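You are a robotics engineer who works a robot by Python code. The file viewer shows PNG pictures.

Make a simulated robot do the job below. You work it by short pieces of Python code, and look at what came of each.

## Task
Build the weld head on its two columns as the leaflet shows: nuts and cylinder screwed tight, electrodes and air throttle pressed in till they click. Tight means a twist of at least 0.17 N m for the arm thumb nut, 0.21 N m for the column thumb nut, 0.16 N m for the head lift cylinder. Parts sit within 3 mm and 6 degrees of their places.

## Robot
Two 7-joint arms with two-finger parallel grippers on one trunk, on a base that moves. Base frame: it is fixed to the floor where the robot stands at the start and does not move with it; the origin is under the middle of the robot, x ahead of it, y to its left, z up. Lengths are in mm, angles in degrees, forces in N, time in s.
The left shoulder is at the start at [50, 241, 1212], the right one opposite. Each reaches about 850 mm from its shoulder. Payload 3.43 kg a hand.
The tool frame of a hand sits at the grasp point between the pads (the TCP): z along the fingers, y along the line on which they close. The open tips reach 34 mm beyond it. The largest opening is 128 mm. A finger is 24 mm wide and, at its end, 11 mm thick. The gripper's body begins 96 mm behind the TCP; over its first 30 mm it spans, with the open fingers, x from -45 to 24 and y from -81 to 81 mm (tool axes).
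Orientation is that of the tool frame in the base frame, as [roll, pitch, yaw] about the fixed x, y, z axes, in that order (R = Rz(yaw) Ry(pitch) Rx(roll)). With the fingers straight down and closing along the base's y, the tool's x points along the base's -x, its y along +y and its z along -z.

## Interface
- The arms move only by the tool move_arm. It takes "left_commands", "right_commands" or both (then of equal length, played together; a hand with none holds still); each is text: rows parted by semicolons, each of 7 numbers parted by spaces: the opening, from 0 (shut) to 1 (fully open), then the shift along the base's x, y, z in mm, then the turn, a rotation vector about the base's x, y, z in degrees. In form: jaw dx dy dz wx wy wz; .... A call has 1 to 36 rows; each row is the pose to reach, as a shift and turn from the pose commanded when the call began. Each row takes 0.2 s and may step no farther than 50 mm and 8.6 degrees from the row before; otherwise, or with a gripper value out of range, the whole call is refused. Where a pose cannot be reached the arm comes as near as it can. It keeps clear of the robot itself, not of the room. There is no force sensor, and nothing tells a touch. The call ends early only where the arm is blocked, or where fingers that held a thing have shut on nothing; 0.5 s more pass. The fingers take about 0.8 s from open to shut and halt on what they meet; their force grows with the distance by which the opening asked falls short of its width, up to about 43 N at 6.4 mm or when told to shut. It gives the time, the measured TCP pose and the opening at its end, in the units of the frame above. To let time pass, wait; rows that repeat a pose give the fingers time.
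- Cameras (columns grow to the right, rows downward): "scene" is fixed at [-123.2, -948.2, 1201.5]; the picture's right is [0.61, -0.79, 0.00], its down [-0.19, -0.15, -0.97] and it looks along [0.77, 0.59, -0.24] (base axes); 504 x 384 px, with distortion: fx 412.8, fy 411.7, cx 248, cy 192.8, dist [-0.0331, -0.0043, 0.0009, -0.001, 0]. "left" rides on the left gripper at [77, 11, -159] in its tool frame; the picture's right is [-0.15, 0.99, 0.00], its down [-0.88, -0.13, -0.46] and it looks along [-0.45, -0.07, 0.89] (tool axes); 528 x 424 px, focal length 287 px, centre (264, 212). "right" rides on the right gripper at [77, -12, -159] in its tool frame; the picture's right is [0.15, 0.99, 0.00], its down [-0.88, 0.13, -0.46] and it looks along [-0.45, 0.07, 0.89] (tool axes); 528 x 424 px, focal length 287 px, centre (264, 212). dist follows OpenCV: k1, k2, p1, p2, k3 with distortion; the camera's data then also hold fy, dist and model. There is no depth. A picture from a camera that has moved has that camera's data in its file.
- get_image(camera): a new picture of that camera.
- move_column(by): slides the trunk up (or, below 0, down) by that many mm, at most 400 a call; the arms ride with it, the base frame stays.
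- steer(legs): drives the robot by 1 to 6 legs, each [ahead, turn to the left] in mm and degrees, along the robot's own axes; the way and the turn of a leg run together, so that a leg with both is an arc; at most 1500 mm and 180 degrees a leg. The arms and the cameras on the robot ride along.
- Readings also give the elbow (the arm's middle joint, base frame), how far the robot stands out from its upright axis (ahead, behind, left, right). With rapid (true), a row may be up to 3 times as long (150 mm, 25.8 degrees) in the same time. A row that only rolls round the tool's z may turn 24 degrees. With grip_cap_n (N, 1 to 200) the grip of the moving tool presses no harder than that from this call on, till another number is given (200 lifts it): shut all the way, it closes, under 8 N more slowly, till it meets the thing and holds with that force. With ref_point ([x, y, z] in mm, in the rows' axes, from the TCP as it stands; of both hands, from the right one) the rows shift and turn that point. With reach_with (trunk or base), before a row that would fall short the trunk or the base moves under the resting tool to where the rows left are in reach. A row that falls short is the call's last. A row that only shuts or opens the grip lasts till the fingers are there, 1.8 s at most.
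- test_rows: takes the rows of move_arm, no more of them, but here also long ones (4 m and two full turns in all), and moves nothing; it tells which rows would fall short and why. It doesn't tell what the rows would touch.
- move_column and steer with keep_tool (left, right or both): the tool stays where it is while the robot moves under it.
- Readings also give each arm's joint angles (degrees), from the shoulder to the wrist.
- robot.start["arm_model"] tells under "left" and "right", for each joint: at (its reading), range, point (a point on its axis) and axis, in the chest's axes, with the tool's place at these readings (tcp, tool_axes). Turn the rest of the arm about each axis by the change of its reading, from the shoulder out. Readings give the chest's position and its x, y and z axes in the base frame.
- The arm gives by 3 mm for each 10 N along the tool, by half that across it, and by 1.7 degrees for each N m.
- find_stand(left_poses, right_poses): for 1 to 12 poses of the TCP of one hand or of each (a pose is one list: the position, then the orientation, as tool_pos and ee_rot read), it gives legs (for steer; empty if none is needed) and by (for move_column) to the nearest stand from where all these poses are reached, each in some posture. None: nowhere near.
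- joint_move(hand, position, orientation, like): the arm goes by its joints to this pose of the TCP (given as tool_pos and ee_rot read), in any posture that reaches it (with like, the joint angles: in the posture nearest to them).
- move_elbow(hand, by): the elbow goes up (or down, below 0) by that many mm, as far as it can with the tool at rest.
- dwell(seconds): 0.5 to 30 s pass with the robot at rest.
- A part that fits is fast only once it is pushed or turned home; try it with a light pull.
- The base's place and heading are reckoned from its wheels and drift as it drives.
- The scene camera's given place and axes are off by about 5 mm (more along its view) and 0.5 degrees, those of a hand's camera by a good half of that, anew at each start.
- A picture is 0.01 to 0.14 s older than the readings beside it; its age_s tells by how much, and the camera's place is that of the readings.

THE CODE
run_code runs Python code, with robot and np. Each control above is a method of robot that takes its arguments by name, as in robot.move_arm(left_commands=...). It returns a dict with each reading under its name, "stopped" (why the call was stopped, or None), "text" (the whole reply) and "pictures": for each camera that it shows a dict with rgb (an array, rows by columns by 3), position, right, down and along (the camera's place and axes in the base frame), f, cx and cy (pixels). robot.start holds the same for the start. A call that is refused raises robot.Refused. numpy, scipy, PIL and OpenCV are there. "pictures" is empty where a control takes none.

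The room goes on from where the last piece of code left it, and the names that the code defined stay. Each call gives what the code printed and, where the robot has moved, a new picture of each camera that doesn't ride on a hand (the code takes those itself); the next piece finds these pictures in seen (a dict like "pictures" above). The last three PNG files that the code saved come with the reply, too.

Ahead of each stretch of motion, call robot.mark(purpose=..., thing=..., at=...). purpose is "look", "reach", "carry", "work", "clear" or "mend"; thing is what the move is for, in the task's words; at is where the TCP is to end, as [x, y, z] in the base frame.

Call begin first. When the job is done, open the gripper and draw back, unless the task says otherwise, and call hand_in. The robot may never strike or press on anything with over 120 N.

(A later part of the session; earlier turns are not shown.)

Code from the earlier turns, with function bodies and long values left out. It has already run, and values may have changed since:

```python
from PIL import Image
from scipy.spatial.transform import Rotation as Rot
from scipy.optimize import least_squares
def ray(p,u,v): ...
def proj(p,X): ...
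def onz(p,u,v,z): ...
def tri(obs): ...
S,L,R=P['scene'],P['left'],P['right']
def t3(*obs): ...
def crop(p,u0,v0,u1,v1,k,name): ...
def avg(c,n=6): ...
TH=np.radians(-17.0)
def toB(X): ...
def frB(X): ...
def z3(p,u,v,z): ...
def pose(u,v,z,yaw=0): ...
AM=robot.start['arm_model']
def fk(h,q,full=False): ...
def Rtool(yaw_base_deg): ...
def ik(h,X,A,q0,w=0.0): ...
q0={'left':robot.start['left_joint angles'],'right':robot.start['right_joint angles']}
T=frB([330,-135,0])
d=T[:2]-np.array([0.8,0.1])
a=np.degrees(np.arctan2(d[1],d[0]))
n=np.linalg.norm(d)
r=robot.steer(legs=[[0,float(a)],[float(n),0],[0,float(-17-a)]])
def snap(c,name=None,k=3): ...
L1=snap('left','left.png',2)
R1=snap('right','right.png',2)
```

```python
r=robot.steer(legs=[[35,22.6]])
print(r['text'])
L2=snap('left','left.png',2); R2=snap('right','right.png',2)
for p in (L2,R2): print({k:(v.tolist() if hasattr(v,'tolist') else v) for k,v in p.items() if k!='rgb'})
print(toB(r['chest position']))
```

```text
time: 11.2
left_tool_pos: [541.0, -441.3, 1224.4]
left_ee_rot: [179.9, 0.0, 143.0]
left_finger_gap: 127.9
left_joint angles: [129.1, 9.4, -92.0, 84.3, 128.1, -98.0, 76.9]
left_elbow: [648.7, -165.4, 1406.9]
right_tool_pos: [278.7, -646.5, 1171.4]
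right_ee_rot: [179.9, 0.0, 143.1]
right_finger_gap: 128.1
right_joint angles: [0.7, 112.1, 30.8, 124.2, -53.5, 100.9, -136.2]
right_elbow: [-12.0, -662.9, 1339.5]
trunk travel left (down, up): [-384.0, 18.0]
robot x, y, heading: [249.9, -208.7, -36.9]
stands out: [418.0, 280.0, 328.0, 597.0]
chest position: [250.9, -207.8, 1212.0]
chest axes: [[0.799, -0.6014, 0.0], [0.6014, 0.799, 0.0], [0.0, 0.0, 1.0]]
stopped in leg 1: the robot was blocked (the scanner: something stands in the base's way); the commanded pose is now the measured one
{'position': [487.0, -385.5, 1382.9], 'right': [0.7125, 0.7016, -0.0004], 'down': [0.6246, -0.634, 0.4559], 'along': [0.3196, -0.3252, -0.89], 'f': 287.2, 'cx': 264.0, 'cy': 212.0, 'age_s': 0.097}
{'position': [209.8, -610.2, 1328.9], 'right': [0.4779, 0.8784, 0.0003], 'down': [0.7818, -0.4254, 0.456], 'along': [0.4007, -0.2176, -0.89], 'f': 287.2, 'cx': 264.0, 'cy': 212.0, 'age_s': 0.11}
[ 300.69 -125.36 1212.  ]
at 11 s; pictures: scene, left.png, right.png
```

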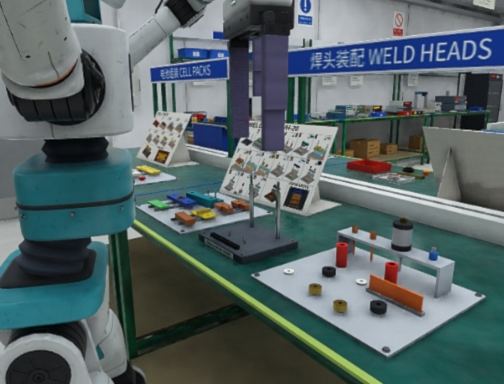

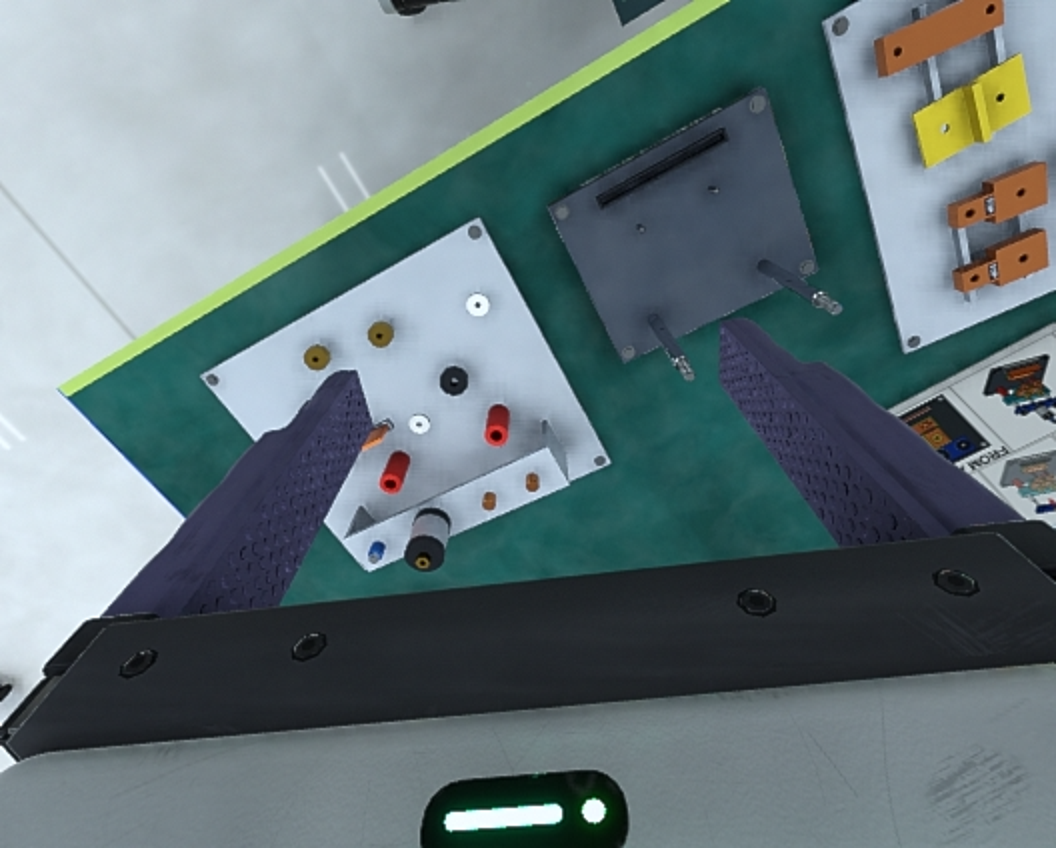

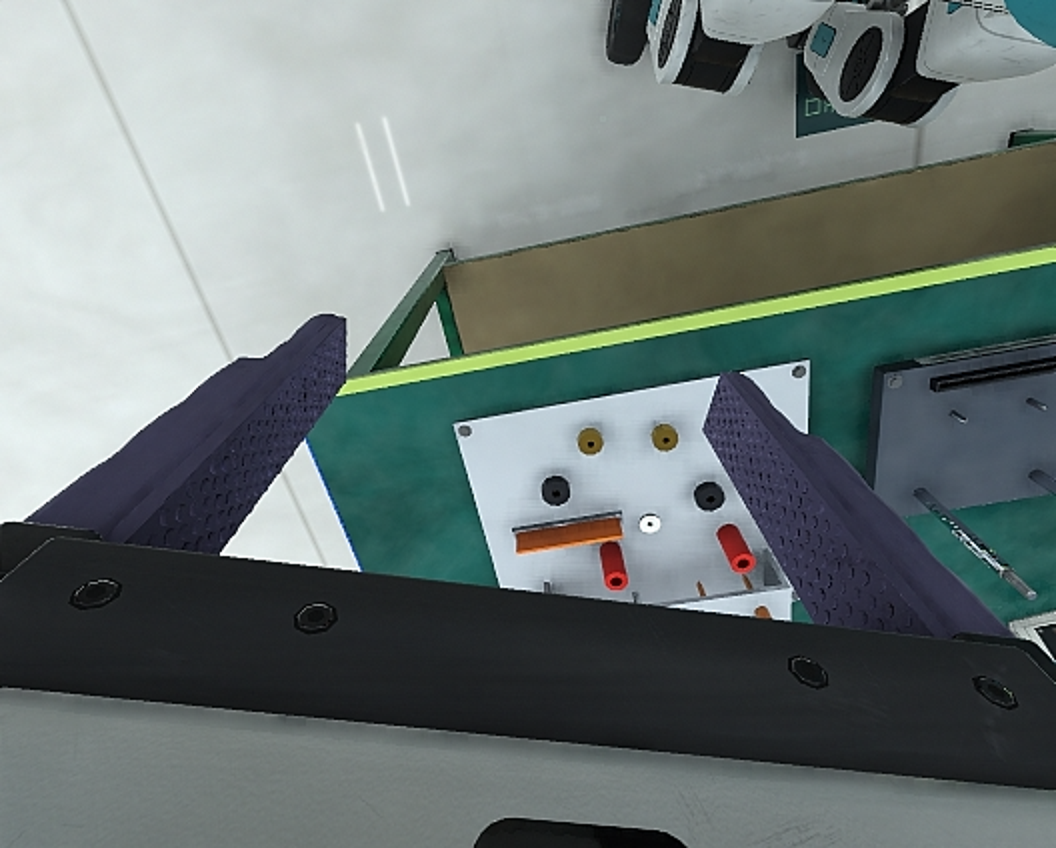

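```python
r=robot.steer(legs=[[0,19.9]])
print(r['text'])
L3=snap('left','left.png',2); R3=snap('right','right.png',2)
for p in (L3,R3): print({k:(v.tolist() if hasattr(v,'tolist') else v) for k,v in p.items() if k!='rgb'})
print(toB(r['chest position']))
```

```text
time: 13.1
left_tool_pos: [603.6, -325.8, 1223.9]
left_ee_rot: [-180.0, 0.0, 163.3]
left_finger_gap: 127.9
left_joint angles: [129.0, 9.4, -92.0, 84.2, 128.1, -98.0, 76.9]
left_elbow: [603.6, -29.1, 1405.4]
right_tool_pos: [430.2, -610.1, 1171.5]
right_ee_rot: [180.0, 0.1, 163.4]
right_finger_gap: 128.1
right_joint angles: [0.7, 112.1, 30.8, 124.1, -53.5, 101.0, -136.2]
right_elbow: [164.2, -730.1, 1338.5]
trunk travel left (down, up): [-384.0, 18.0]
robot x, y, heading: [249.8, -206.6, -16.5]
stands out: [418.0, 280.0, 328.0, 597.0]
chest position: [251.0, -207.7, 1212.0]
chest axes: [[0.9583, -0.2857, -0.0001], [0.2857, 0.9583, -0.0002], [0.0001, 0.0001, 1.0]]
{'position': [534.6, -292.6, 1383.0], 'right': [0.4224, 0.9064, -0.0004], 'down': [0.8067, -0.3757, 0.4563], 'along': [0.4134, -0.1931, -0.8899], 'f': 287.2, 'cx': 264.0, 'cy': 212.0, 'age_s': 0.094}
{'position': [352.2, -599.3, 1328.7], 'right': [0.1412, 0.99, 0.0014], 'down': [0.8812, -0.1263, 0.4555], 'along': [0.4511, -0.0631, -0.8903], 'f': 287.2, 'cx': 264.0, 'cy': 212.0, 'age_s': 0.108}
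[ 300.76 -125.24 1212.  ]
at 13 s; pictures: scene, left.png, right.png
```

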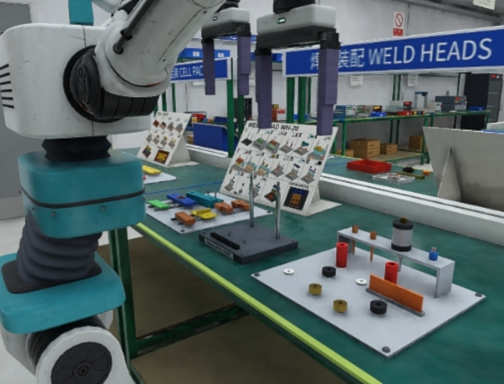

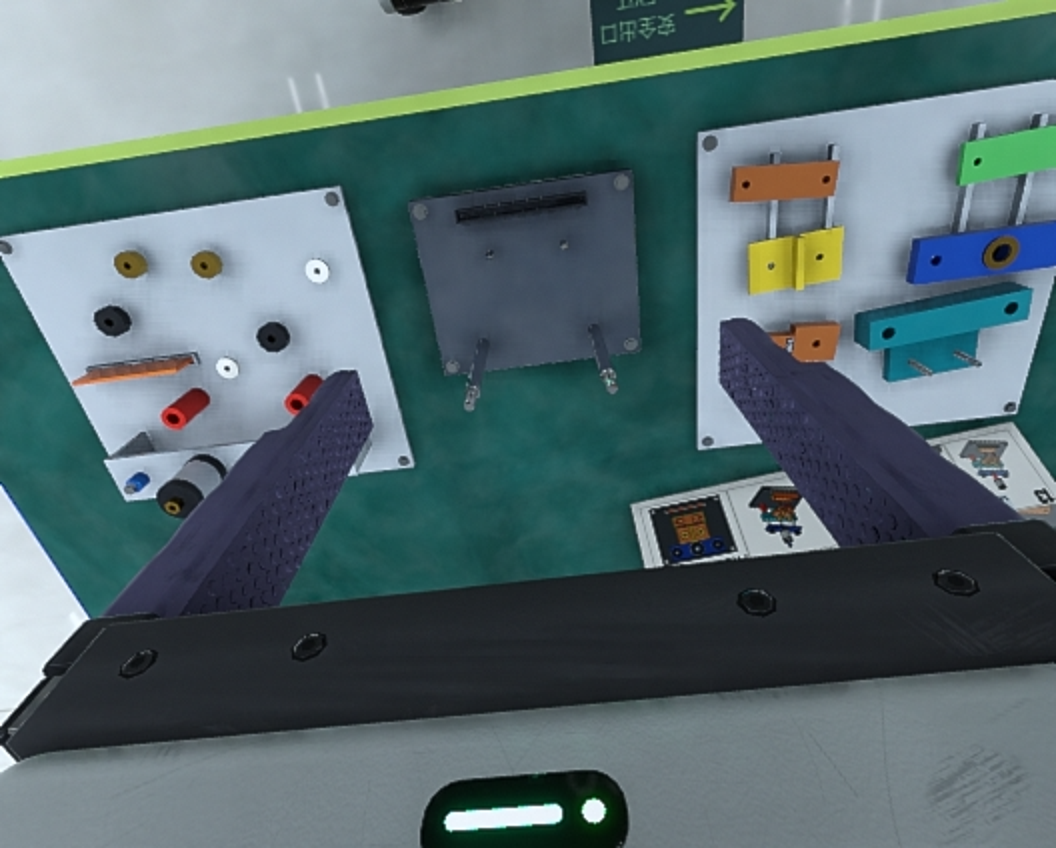

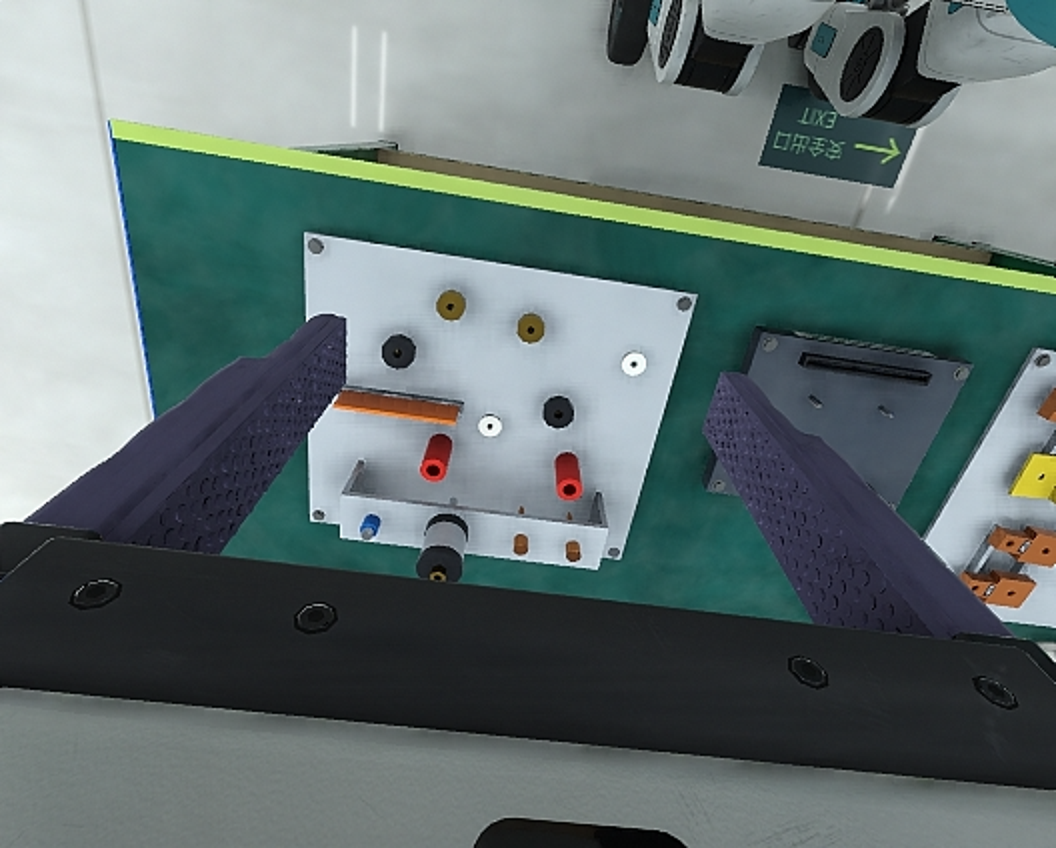

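```python
last=r
RB=Rot.from_euler('z',TH).as_matrix()   # bench->base
def z2(p,u,v,z): return onz(p,(u+.5)/2-.5,(v+.5)/2-.5,z)
def t2(*obs): 
    X,e=tri([(p,(u+.5)/2-.5,(v+.5)/2-.5) for p,u,v in obs]); return toB(X),e
print('rtray nl',t2((L3,332,199),(R3,684,303),(L1,494,237),(R1,814,381)))
print('rtray nr',t2((L3,4,247),(R3,315,246),(L1,240,395),(R1,486,452)))
print('rtray fl',t2((L3,404,461),(R3,614,552),(L1,626,459)))
print('ltray nr',t2((L3,709,143),(R3,1043,360),(L1,855,12)))
print('base nr',t2((L3,420,211),(R3,770,343),(L1,580,213),(R1,910,387)))
print('base nl',t2((L3,621,181),(R3,961,373),(L1,775,95)))
bl=toB(z2(L3,1012,423,824)); br=toB(z2(L3,630,503,824)); print(bl,br)
bls=z3(S,660,575,824); brs=z3(S,917,648,824); e=(bls-brs)/np.linalg.norm(bls-brs)
for (u,v),b in (((1014,381),brs),((743,363),bls)):
    o,d=ray(S,u/3,v/3); X=o+d*((b-o)@e)/(d@e); print(toB(X),toB(X-b),np.linalg.norm(X-b))
CH=np.array(r['chest position']); CA=np.array(r['chest axes']).T
def meas(h,r=None):
    r=r or last
    X=np.array(r[h+'_tool_pos']); A=Rot.from_euler('xyz',r[h+'_ee_rot'],degrees=True).as_matrix()
    return RB.T@X,RB.T@A
def measfk(h,r=None):
    r=r or last
    X,A=fk(h,r[h+'_joint angles']); C=np.array(r['chest axes']).T
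    return RB.T@(np.array(r['chest position'])+C@X),RB.T@C@A
for h,p in (('left',L3),('right',R3)):
    X,A=meas(h); print(h,X,measfk(h)[0], A.T@(toB(p['position'])-X))
    print((A.T@RB.T@np.c_[p['right'],p['down'],p['along']]).T.round(4).tolist())
for i in range(3): print(snap('left')['position'])
```

```text
rtray nl (array([ 628.07, -311.12,  823.35]), [1.21, 1.3, 1.0, 1.17])
rtray nr (array([ 627.39, -636.3 ,  818.8 ]), [1.75, 0.52, 0.59, 1.74])
rtray fl (array([ 908.2 , -311.99,  824.74]), [1.29, 0.57, 1.41])
ltray nr (array([628.34,  28.47, 829.08]), [0.71, 2.32, 3.32])
base nr (array([ 647.97, -231.06,  839.4 ]), [1.39, 1.55, 1.73, 1.05])
base nl (array([647.99, -50.64, 841.79]), [0.91, 1.75, 2.96])
[952.   359.41 824.  ] [999.88 -59.8  824.  ]
[1165.59  -27.39 1091.04] [145.95  16.32 267.04] 304.7566193886355
[1116.31  402.21 1087.37] [144.71  16.18 263.37] 300.9413327383575
left [ 672.48 -135.09 1223.9 ] [ 673.68 -134.39 1223.51] [  75.63   11.97 -159.1 ]
[[-0.1441, 0.9896, 0.0004], [-0.8806, -0.128, -0.4563], [-0.4515, -0.0662, 0.8899]]
right [ 589.78 -457.66 1171.5 ] [ 590.75 -457.11 1171.21] [  77.56  -11.93 -157.34]
[[0.1475, 0.9891, -0.0017], [-0.8813, 0.1307, -0.454], [-0.4488, 0.0684, 0.8911]]
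[ 534.6 -292.6 1383. ]
[ 534.6 -292.6 1383. ]
[ 534.6 -292.6 1383. ]
at 13 s; pictures: none, as the robot has not moved
```

```python
def Rz(a): return Rot.from_euler('z',a,degrees=True).as_matrix()
def Ry(a): return Rot.from_euler('y',a,degrees=True).as_matrix()
def Rx(a): return Rot.from_euler('x',a,degrees=True).as_matrix()
DOWN=np.diag([-1.,1,-1])
def OR(yaw=0,tilt=0):   # bench frame; yaw 0: camera on the robot's side; tilt>0: fingers lean away from the camera side
    return Rz(yaw)@Ry(-tilt)@DOWN
def orth(M):
    U,_,V=np.linalg.svd(M); return U@V
CAMT={'left':np.array([77.,11,-159]),'right':np.array([77.,-12,-159])}
CAMR={'left':orth(np.array([[-0.1454,0.9894,0.0005],[-0.8806,-0.1290,-0.4560],[-0.4510,-0.0668,0.8900]]).T),
      'right':orth(np.array([[0.1470,0.9891,-0.0005],[-0.8808,0.1307,-0.4553],[-0.4502,0.0675,0.8904]]).T)}
cmd={}
for h in ('left','right'):
    X,A=measfk(h); X2,A2=meas(h); cmd[h]=dict(X=(X+X2)/2,A=orth(A+A2),g=128.)
    print(h,cmd[h]['X'],Rot.from_matrix(cmd[h]['A']@DOWN.T).as_rotvec(degrees=True))
def W(X=None,A=None,g=None,v=45,r=None): return dict(X=X,A=A,g=g,v=v,r=r)
def plan(h,wps,amax=8.2,acc=16.,start=None):
    c=start or cmd[h]; N=[dict(X=c['X'],A=c['A'],g=c['g'])]
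    for w in wps:
        p=N[-1]; N.append(dict(X=p['X'] if w['X'] is None else np.array(w['X'],float),A=p['A'] if w['A'] is None else w['A'],g=p['g'] if w['g'] is None else w['g'],v=w['v'],r=w['r']))
    n=len(N)-1; rv=[Rot.from_matrix(N[i+1]['A']@N[i]['A'].T).as_rotvec() for i in range(n)]
    Ls=[np.linalg.norm(N[i+1]['X']-N[i]['X']) for i in range(n)]
    rad=[0]+[min(30 if N[i]['r'] is None else N[i]['r'],.48*Ls[i-1],.48*Ls[i]) for i in range(1,n)]+[0]
    def at(s):
        i=min(int(s),n-1); t=s-i; X=N[i]['X']+t*(N[i+1]['X']-N[i]['X']); d=t*Ls[i]
        for j,dd in ((i,d),(i+1,d-Ls[i])):
            if rad[j]>1e-6 and abs(dd)<rad[j]:
                a=N[j]['X']+(N[j-1]['X']-N[j]['X'])*rad[j]/Ls[j-1]; b=N[j]['X']+(N[j+1]['X']-N[j]['X'])*rad[j]/Ls[j]; k=(dd/rad[j]+1)/2
                X=(1-k)**2*a+2*k*(1-k)*N[j]['X']+k*k*b
        return X,Rot.from_rotvec(rv[i]*t).as_matrix()@N[i]['A'],N[i]['g']+t*(N[i+1]['g']-N[i]['g'])
    M=200; ss=np.linspace(0,n,n*M+1)
    eq=[max(Ls[i],np.degrees(np.linalg.norm(rv[i]))/amax*45,1e-3) for i in range(n)]
    ds=np.repeat(np.array(eq)/M,M); vm=np.repeat([float(N[i+1]['v']) for i in range(n)],M)
    v=np.r_[0,np.minimum(vm[1:],vm[:-1]),0]
    for k in range(len(ds)): v[k+1]=min(v[k+1],np.sqrt(v[k]**2+2*acc*ds[k]))
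    for k in range(len(ds)-1,-1,-1): v[k]=min(v[k],np.sqrt(v[k+1]**2+2*acc*ds[k]))
    tt=np.r_[0,np.cumsum(2*ds/(v[1:]+v[:-1]))]; K=max(1,int(np.ceil(tt[-1])))
    return [at(np.interp(tt[-1]*k/K,tt,ss)) for k in range(1,K+1)]
def text(h,rows):
    c=cmd[h]; out=[]
    for X,A,g in rows:
        d=RB@(X-c['X']); w=RB@Rot.from_matrix(A@c['A'].T).as_rotvec(degrees=True)
        out.append('%.4f %.3f %.3f %.3f %.4f %.4f %.4f'%(min(1,max(0,g/128)),*d,*w))
    return '; '.join(out)
LOG=[]
def status(h):
    X,A=meas(h); X2,A2=measfk(h); c=cmd[h]
    print(h,'cmd',c['X'],'err',X-c['X'],'fk',X2-c['X'],'rot',Rot.from_matrix(A@c['A'].T).as_rotvec(degrees=True),'gap',last[h+'_finger_gap'],'q',np.round(last[h+'_joint angles']),'chest',toB(last['chest position']))
def play(left=None,right=None,quiet=False,**kw):
    global last
    rows={h:list(x) for h,x in (('left',left),('right',right)) if x}
    n=max(len(x) for x in rows.values())
    for h in rows: rows[h]+= [rows[h][-1]]*(n-len(rows[h]))
    m=int(np.ceil(n/np.ceil(n/36)))
    for i in range(0,n,m):
        r=robot.move_arm(**{h+'_commands':text(h,x[i:i+m]) for h,x in rows.items()},**kw); last=r
        for h,x in rows.items():
            X,A,g=x[i:i+m][-1]; cmd[h]=dict(X=X.copy(),A=A.copy(),g=g)
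        LOG.append(({h:dict(cmd[h]) for h in cmd},{k:v for k,v in r.items() if k!='pictures'}))
        if r['stopped']:
            print('STOPPED',r['text'])
            for h in rows: status(h)
            raise RuntimeError('stopped')
    extra=[l for l in r['text'].split('\n') if l.split(':')[0] not in r]
    if extra: print(extra)
    if not quiet:
        for h in rows: status(h)
    return r
def go(h,*wps,**kw): return play(**{h:plan(h,wps)},**kw)
def test(h,rows):
    if len(rows)>36: rows=[rows[int(round(i))] for i in np.linspace(0,len(rows)-1,36)]
    r=robot.test_rows(**{h+'_commands':text(h,rows)}); print(h,len(rows),r['text'])
def campose(h,C,along,right):
    along=np.array(along,float); along/=np.linalg.norm(along); right=np.array(right,float); right-=along*(right@along); right/=np.linalg.norm(right)
    A=np.c_[right,np.cross(along,right),along]@CAMR[h].T
    return np.array(C)-A@CAMT[h],A
lup=np.array([145,16,265.]); lup/=np.linalg.norm(lup); le=(bl-br)/np.linalg.norm(bl-br); ln=np.cross(lup,le); print(ln)
lc=(bl+br)/2
V1=campose('left',lc+lup*300+ln*270,-ln,le); V2=campose('left',lc+lup*185+ln*270,-ln,le); print(V1,V2)
rows=plan('left',[W(*V1)]); test('left',rows+plan('left',[W(*V2)],start=dict(X=V1[0],A=V1[1],g=128)))
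```

```text
left [ 673.08 -134.74 1223.71] [0.02 0.05 0.37]
right [ 590.26 -457.39 1171.35] [ 0.   -0.03  0.38]
[-0.87 -0.1   0.48]
(array([1037.16,  156.64, 1128.8 ]), array([[-0.8 , -0.23,  0.56],
       [-0.24,  0.97,  0.06],
       [-0.55, -0.08, -0.83]])) (array([ 982.04,  150.56, 1028.06]), array([[-0.8 , -0.23,  0.56],
       [-0.24,  0.97,  0.06],
       [-0.55, -0.08, -0.83]]))
left 20 every row is in reach
at 13 s; pictures: scene
```

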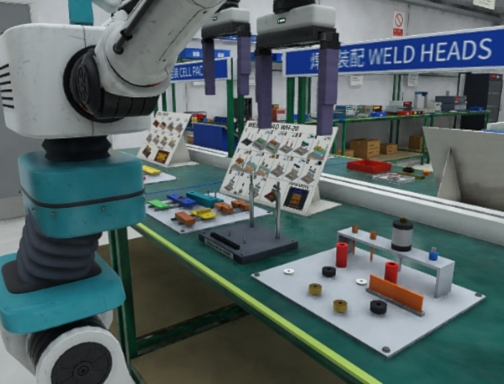

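```python
print(toB(z3(S,1400,705,824)))
def mark(p,t,X): robot.mark(purpose=p,thing=t,at=[round(float(x),1) for x in frB(X)])
VIEWS=[]
def view(h,name=None,k=3,n=3,rot=False):
    p=avg(h,n); p['h']=h; p['cmd']=dict(cmd[h]); p['meas']=meas(h); p['fk']=measfk(h); p['gap']=last[h+'_finger_gap']; p['q']=last[h+'_joint angles']; p['id']=len(VIEWS); VIEWS.append(p)
    for key in ('position','right','down','along'): p[key]=RB.T@np.array(p[key])   # bench frame
    p['raw']={key:p[key].copy() for key in ('position','right','down','along')}
    if name:
        im=Image.fromarray(p['rgb']); im=im.resize((im.width*k,im.height*k),Image.BICUBIC)
        (im.rotate(180) if rot else im).save(name)
    print('view',p['id'],h)
    return p
mark('look','leaflet',V1[0])
go('left',W(*V1))
p=view('left','left.png',rot=True)
```

```text
[1255.68 -430.7   824.  ]
left cmd [1037.16  156.64 1128.8 ] err [-0.16  1.77  1.1 ] fk [0.74 0.66 1.54] rot [-0.   -0.07 -0.08] gap 127.9 q [ 108.   26. -106.   50.   90.  -65.   40.] chest [ 300.65 -125.58 1214.1 ]
view 0 left
at 16 s; pictures: scene, left.png
```

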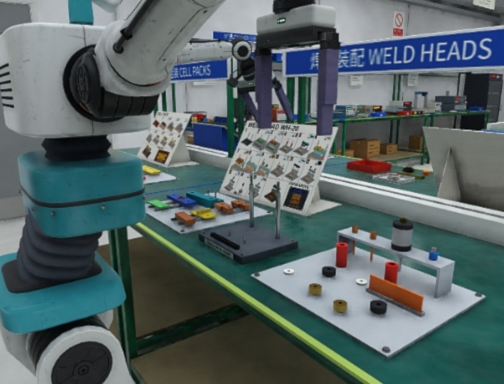

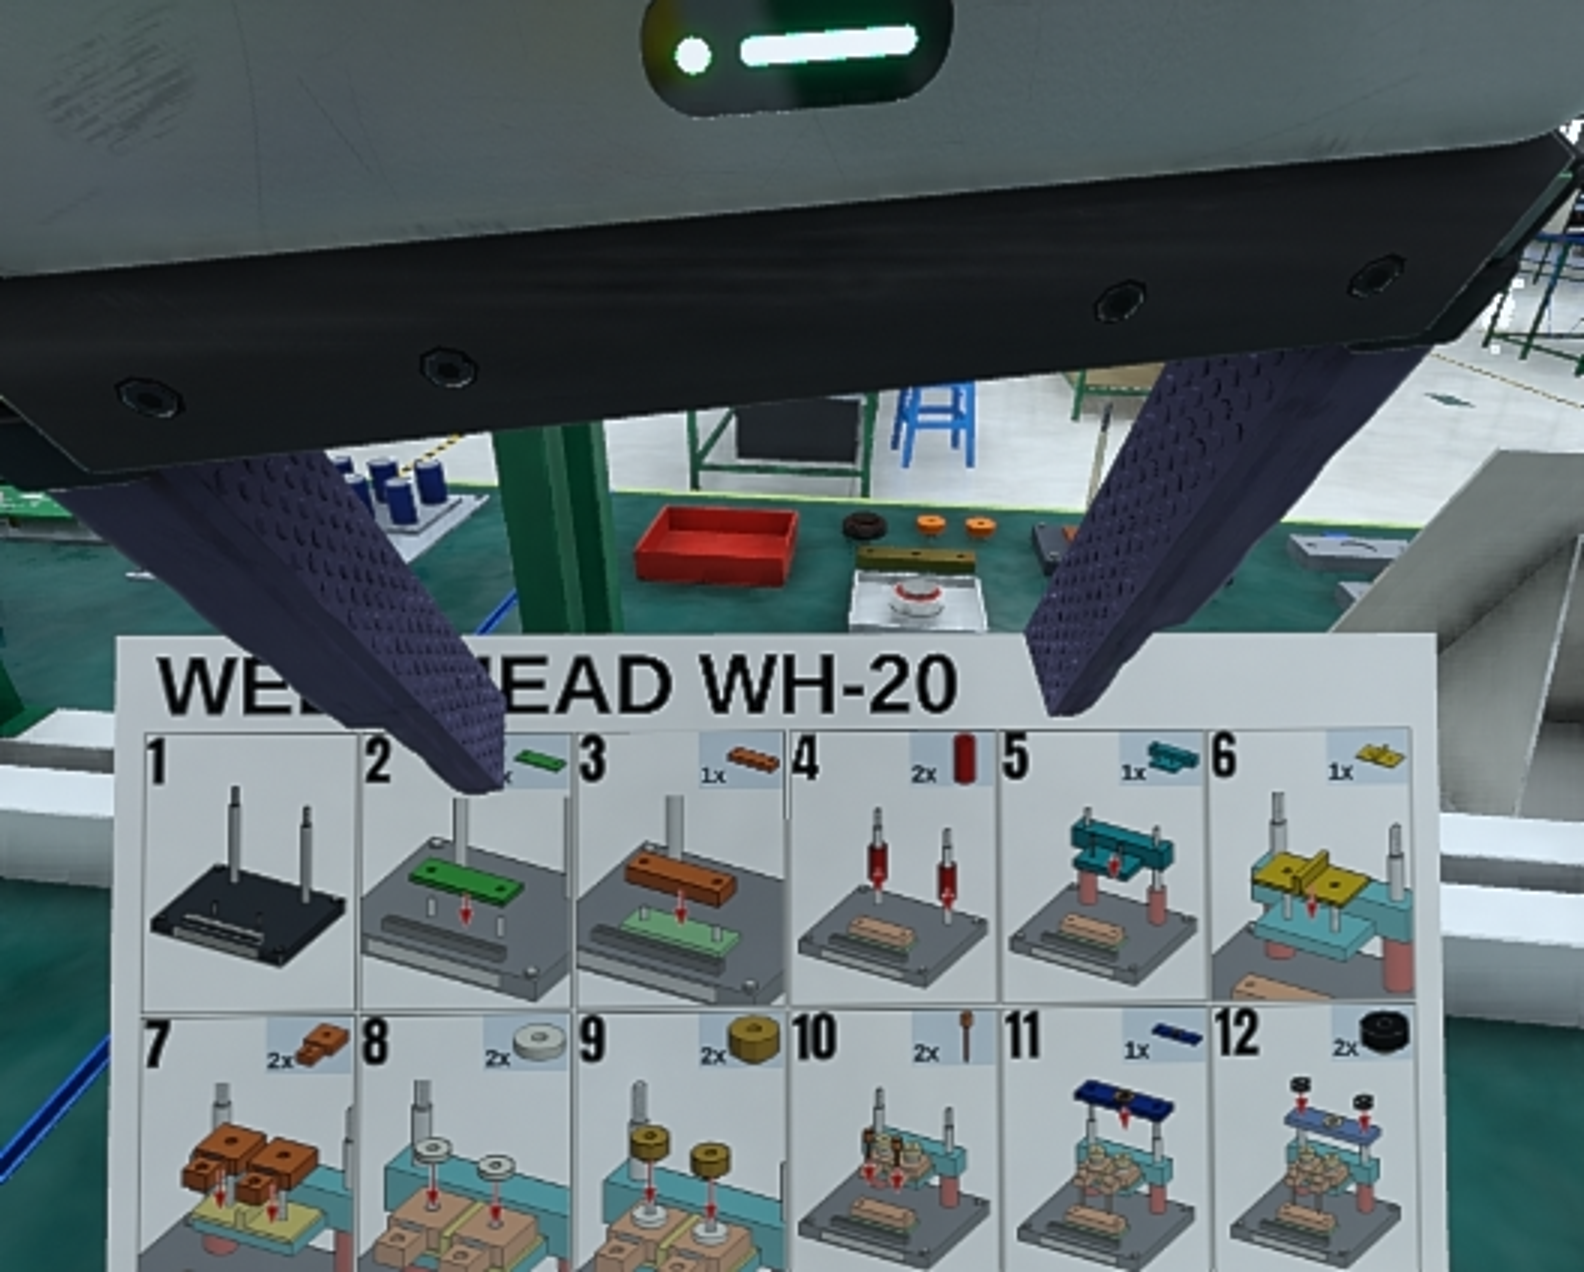

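```python
def rcrop(p,u0,v0,u1,v1,k,name): crop(np.ascontiguousarray(p['rgb'][::-1,::-1]),u0,v0,u1,v1,k,name)
rcrop(p,40,238,265,424,7,'a.png'); rcrop(p,258,238,483,424,7,'b.png')
V2=campose('left',lc+lup*165+ln*250,-ln,le)
mark('look','leaflet',V2[0])
go('left',W(*V2))
p=view('left','left.png',rot=True)
```

```text
left cmd [ 989.86  151.49 1000.89] err [ 0.33 -1.74  2.61] fk [ 0.63 -0.23  2.37] rot [-0.08 -0.09 -0.14] gap 127.9 q [ 103.   36. -116.   74.   78.  -52.   61.] chest [ 300.5  -125.42 1212.1 ]
view 1 left
at 18 s; pictures: scene, a.png, b.png, left.png
```

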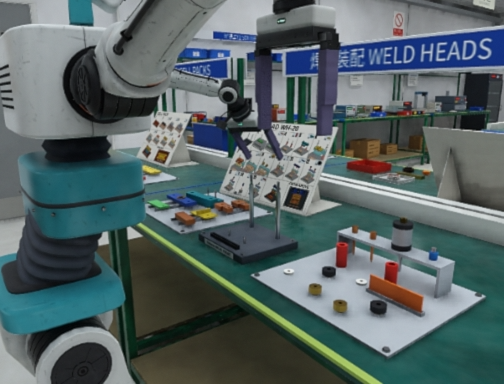

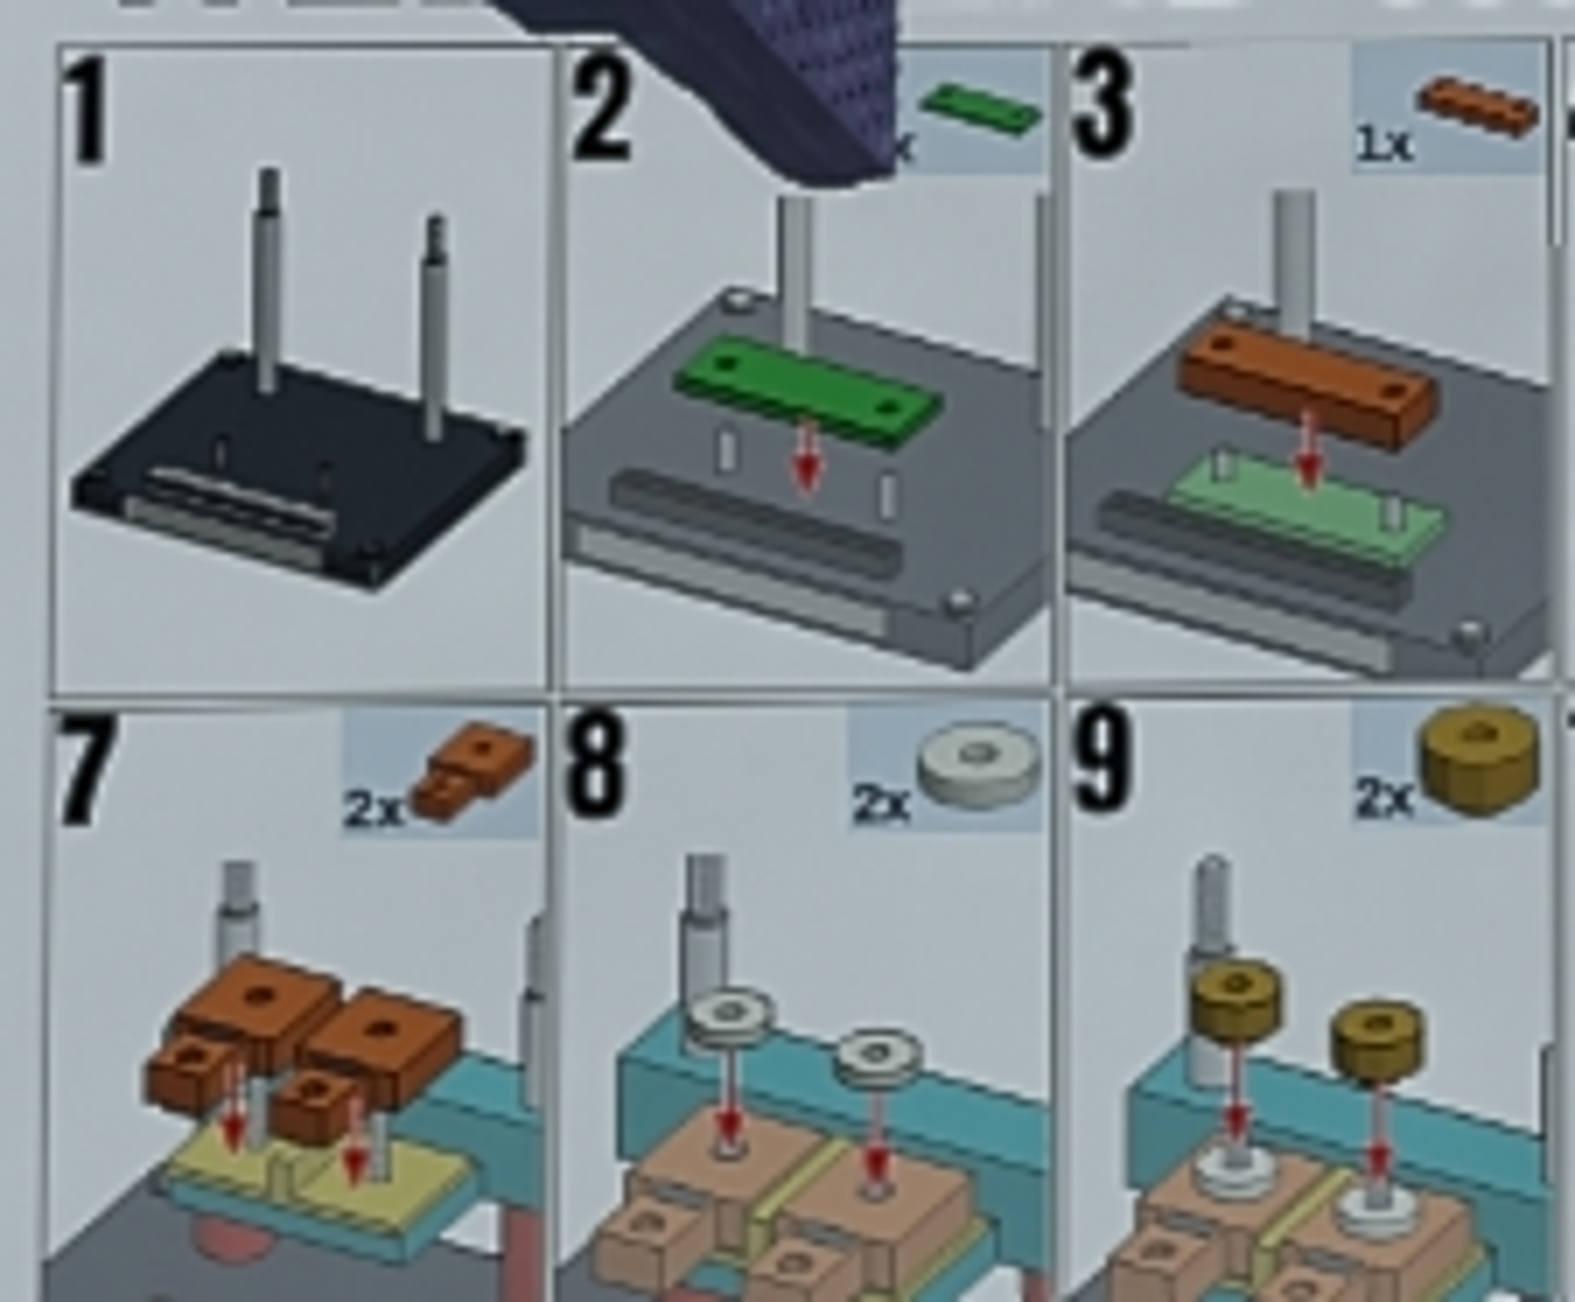

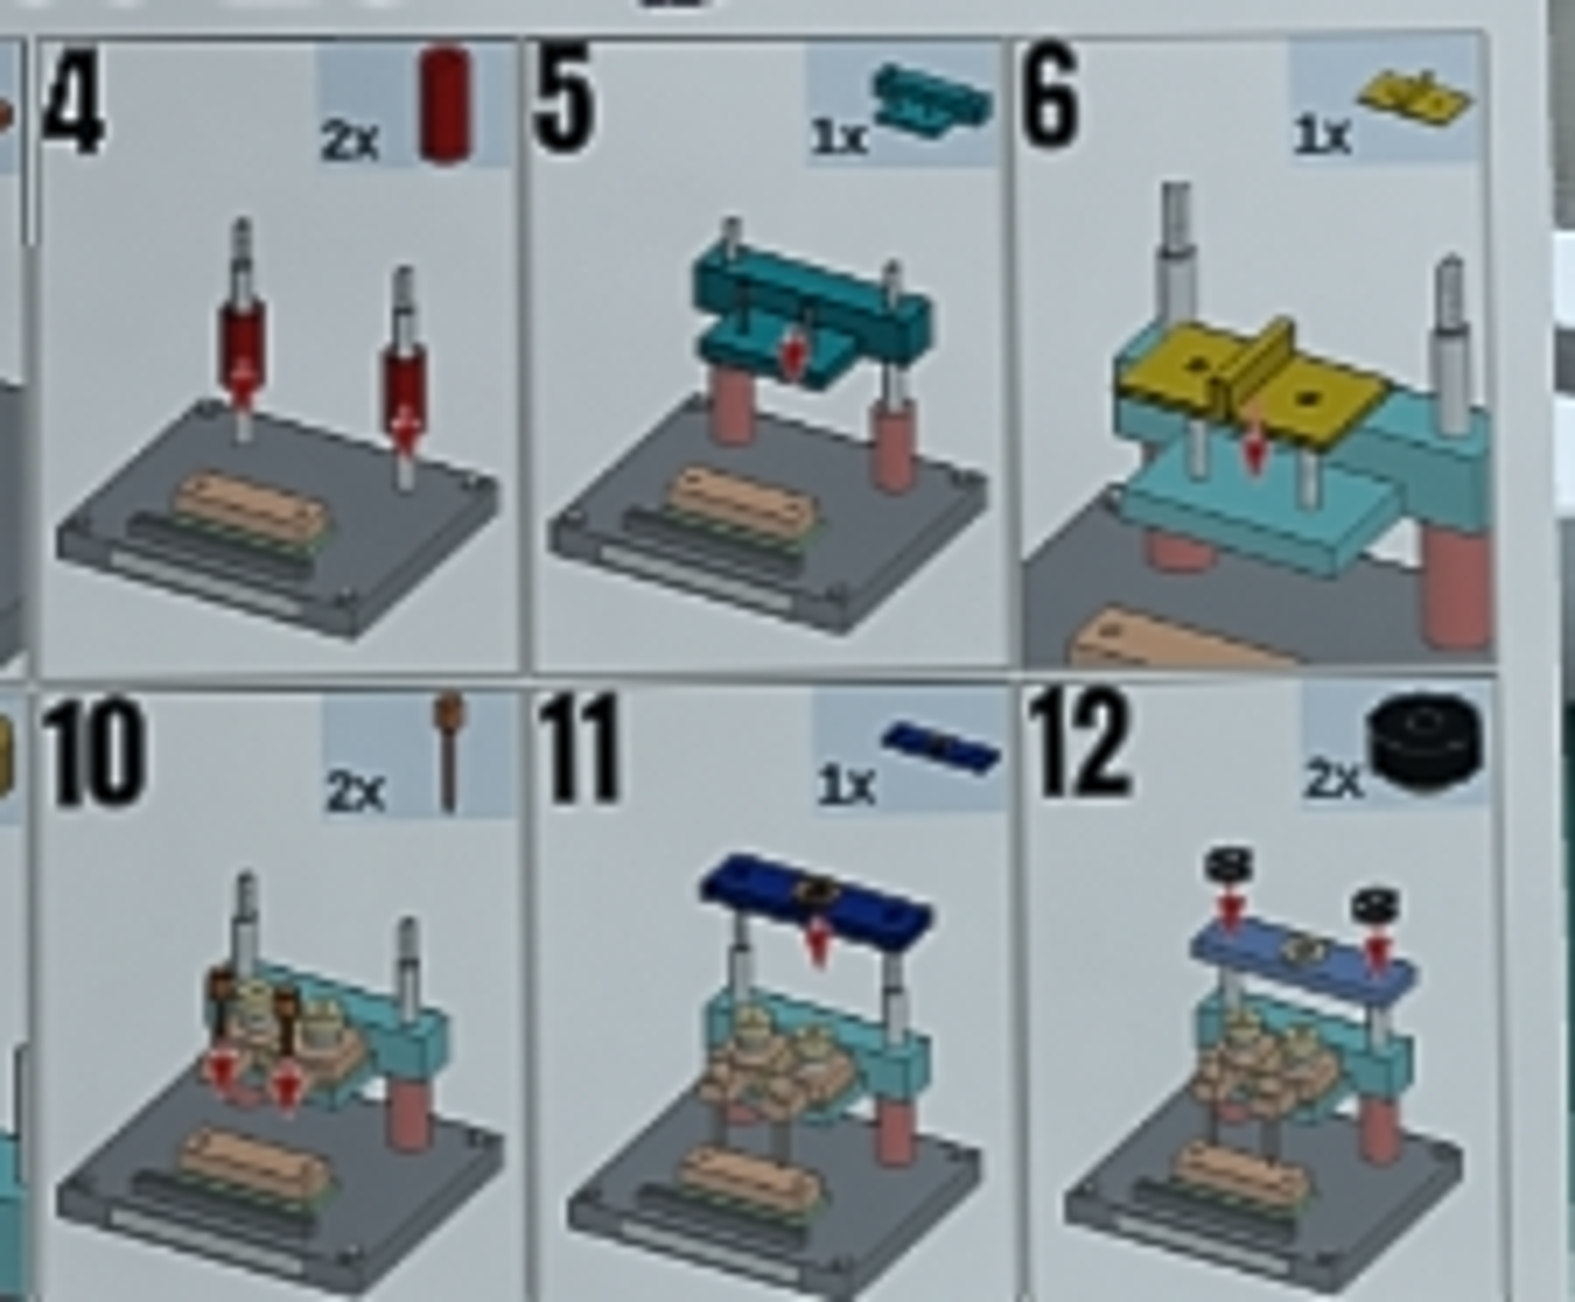

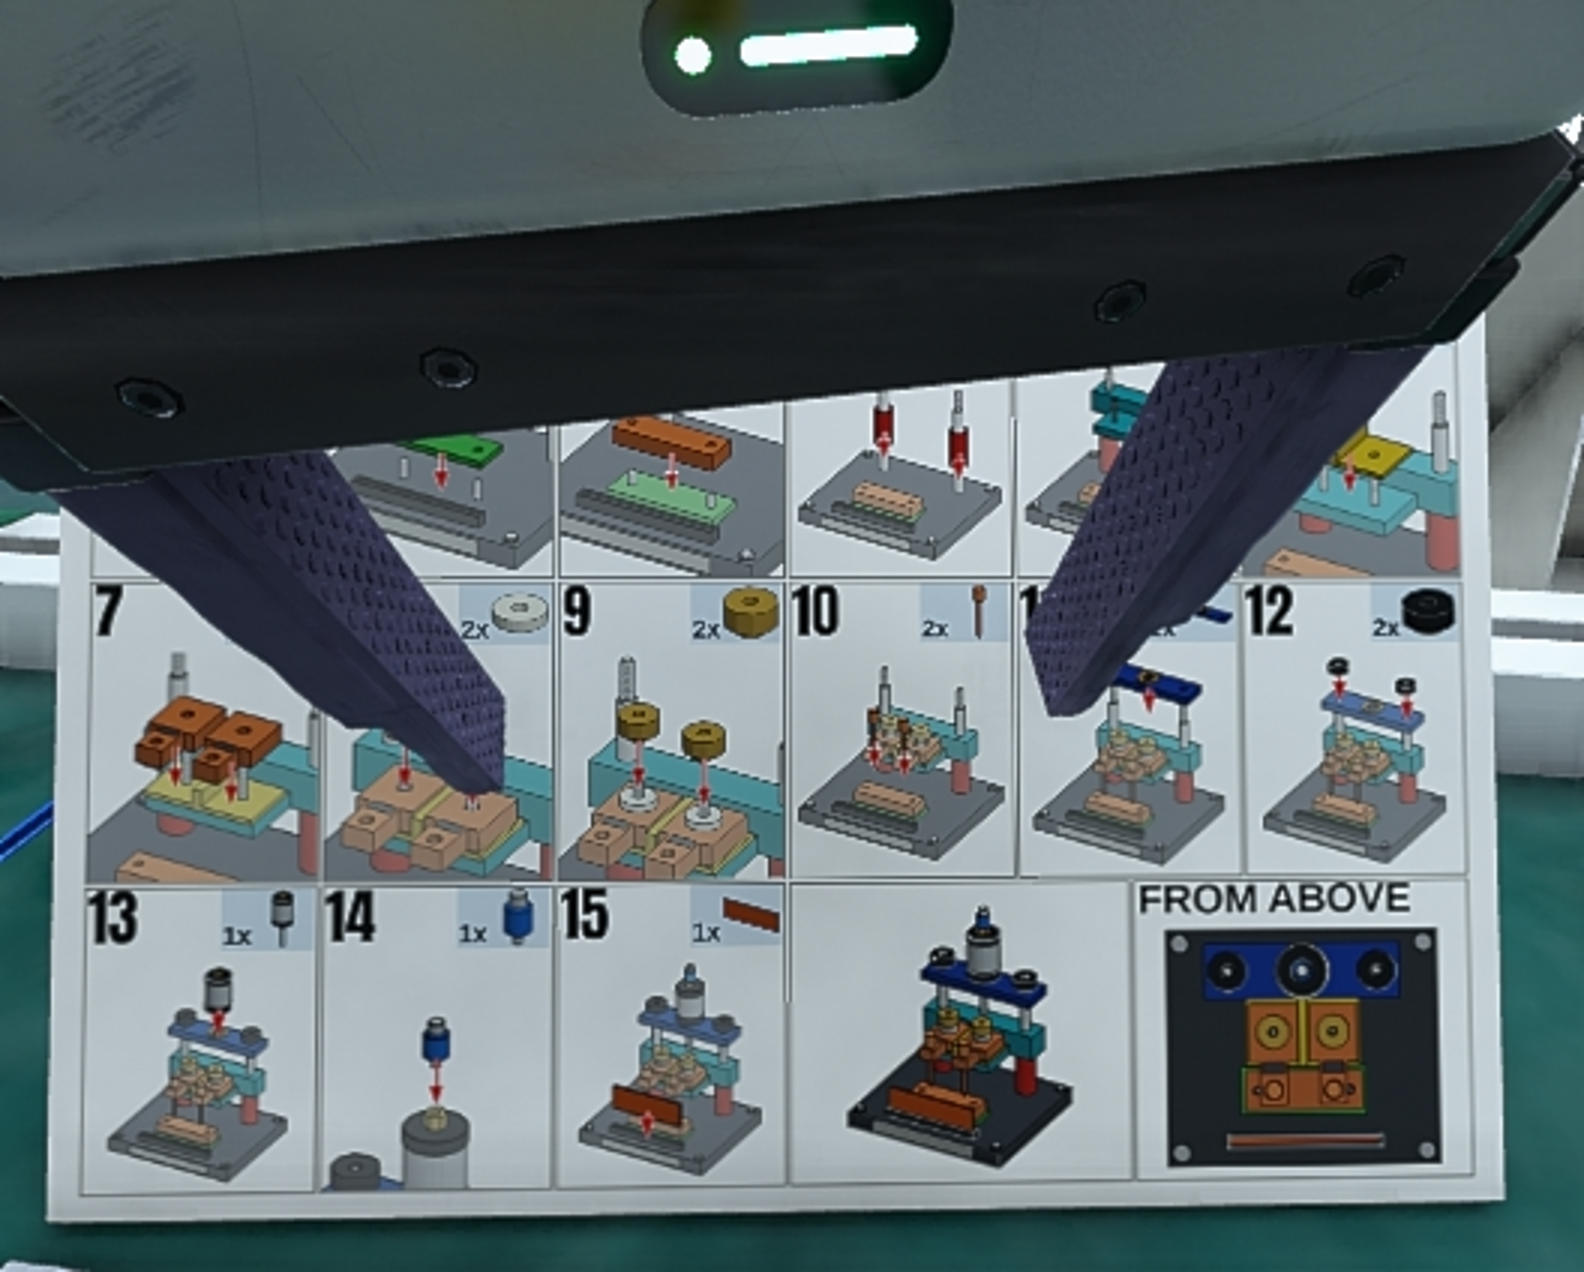

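```python
rcrop(p,25,292,265,402,6,'a.png'); rcrop(p,270,292,495,402,7,'b.png')
crop(L3,340,35,528,230,7,'c.png')
```

```text
at 18 s; pictures: a.png, b.png, c.png
```

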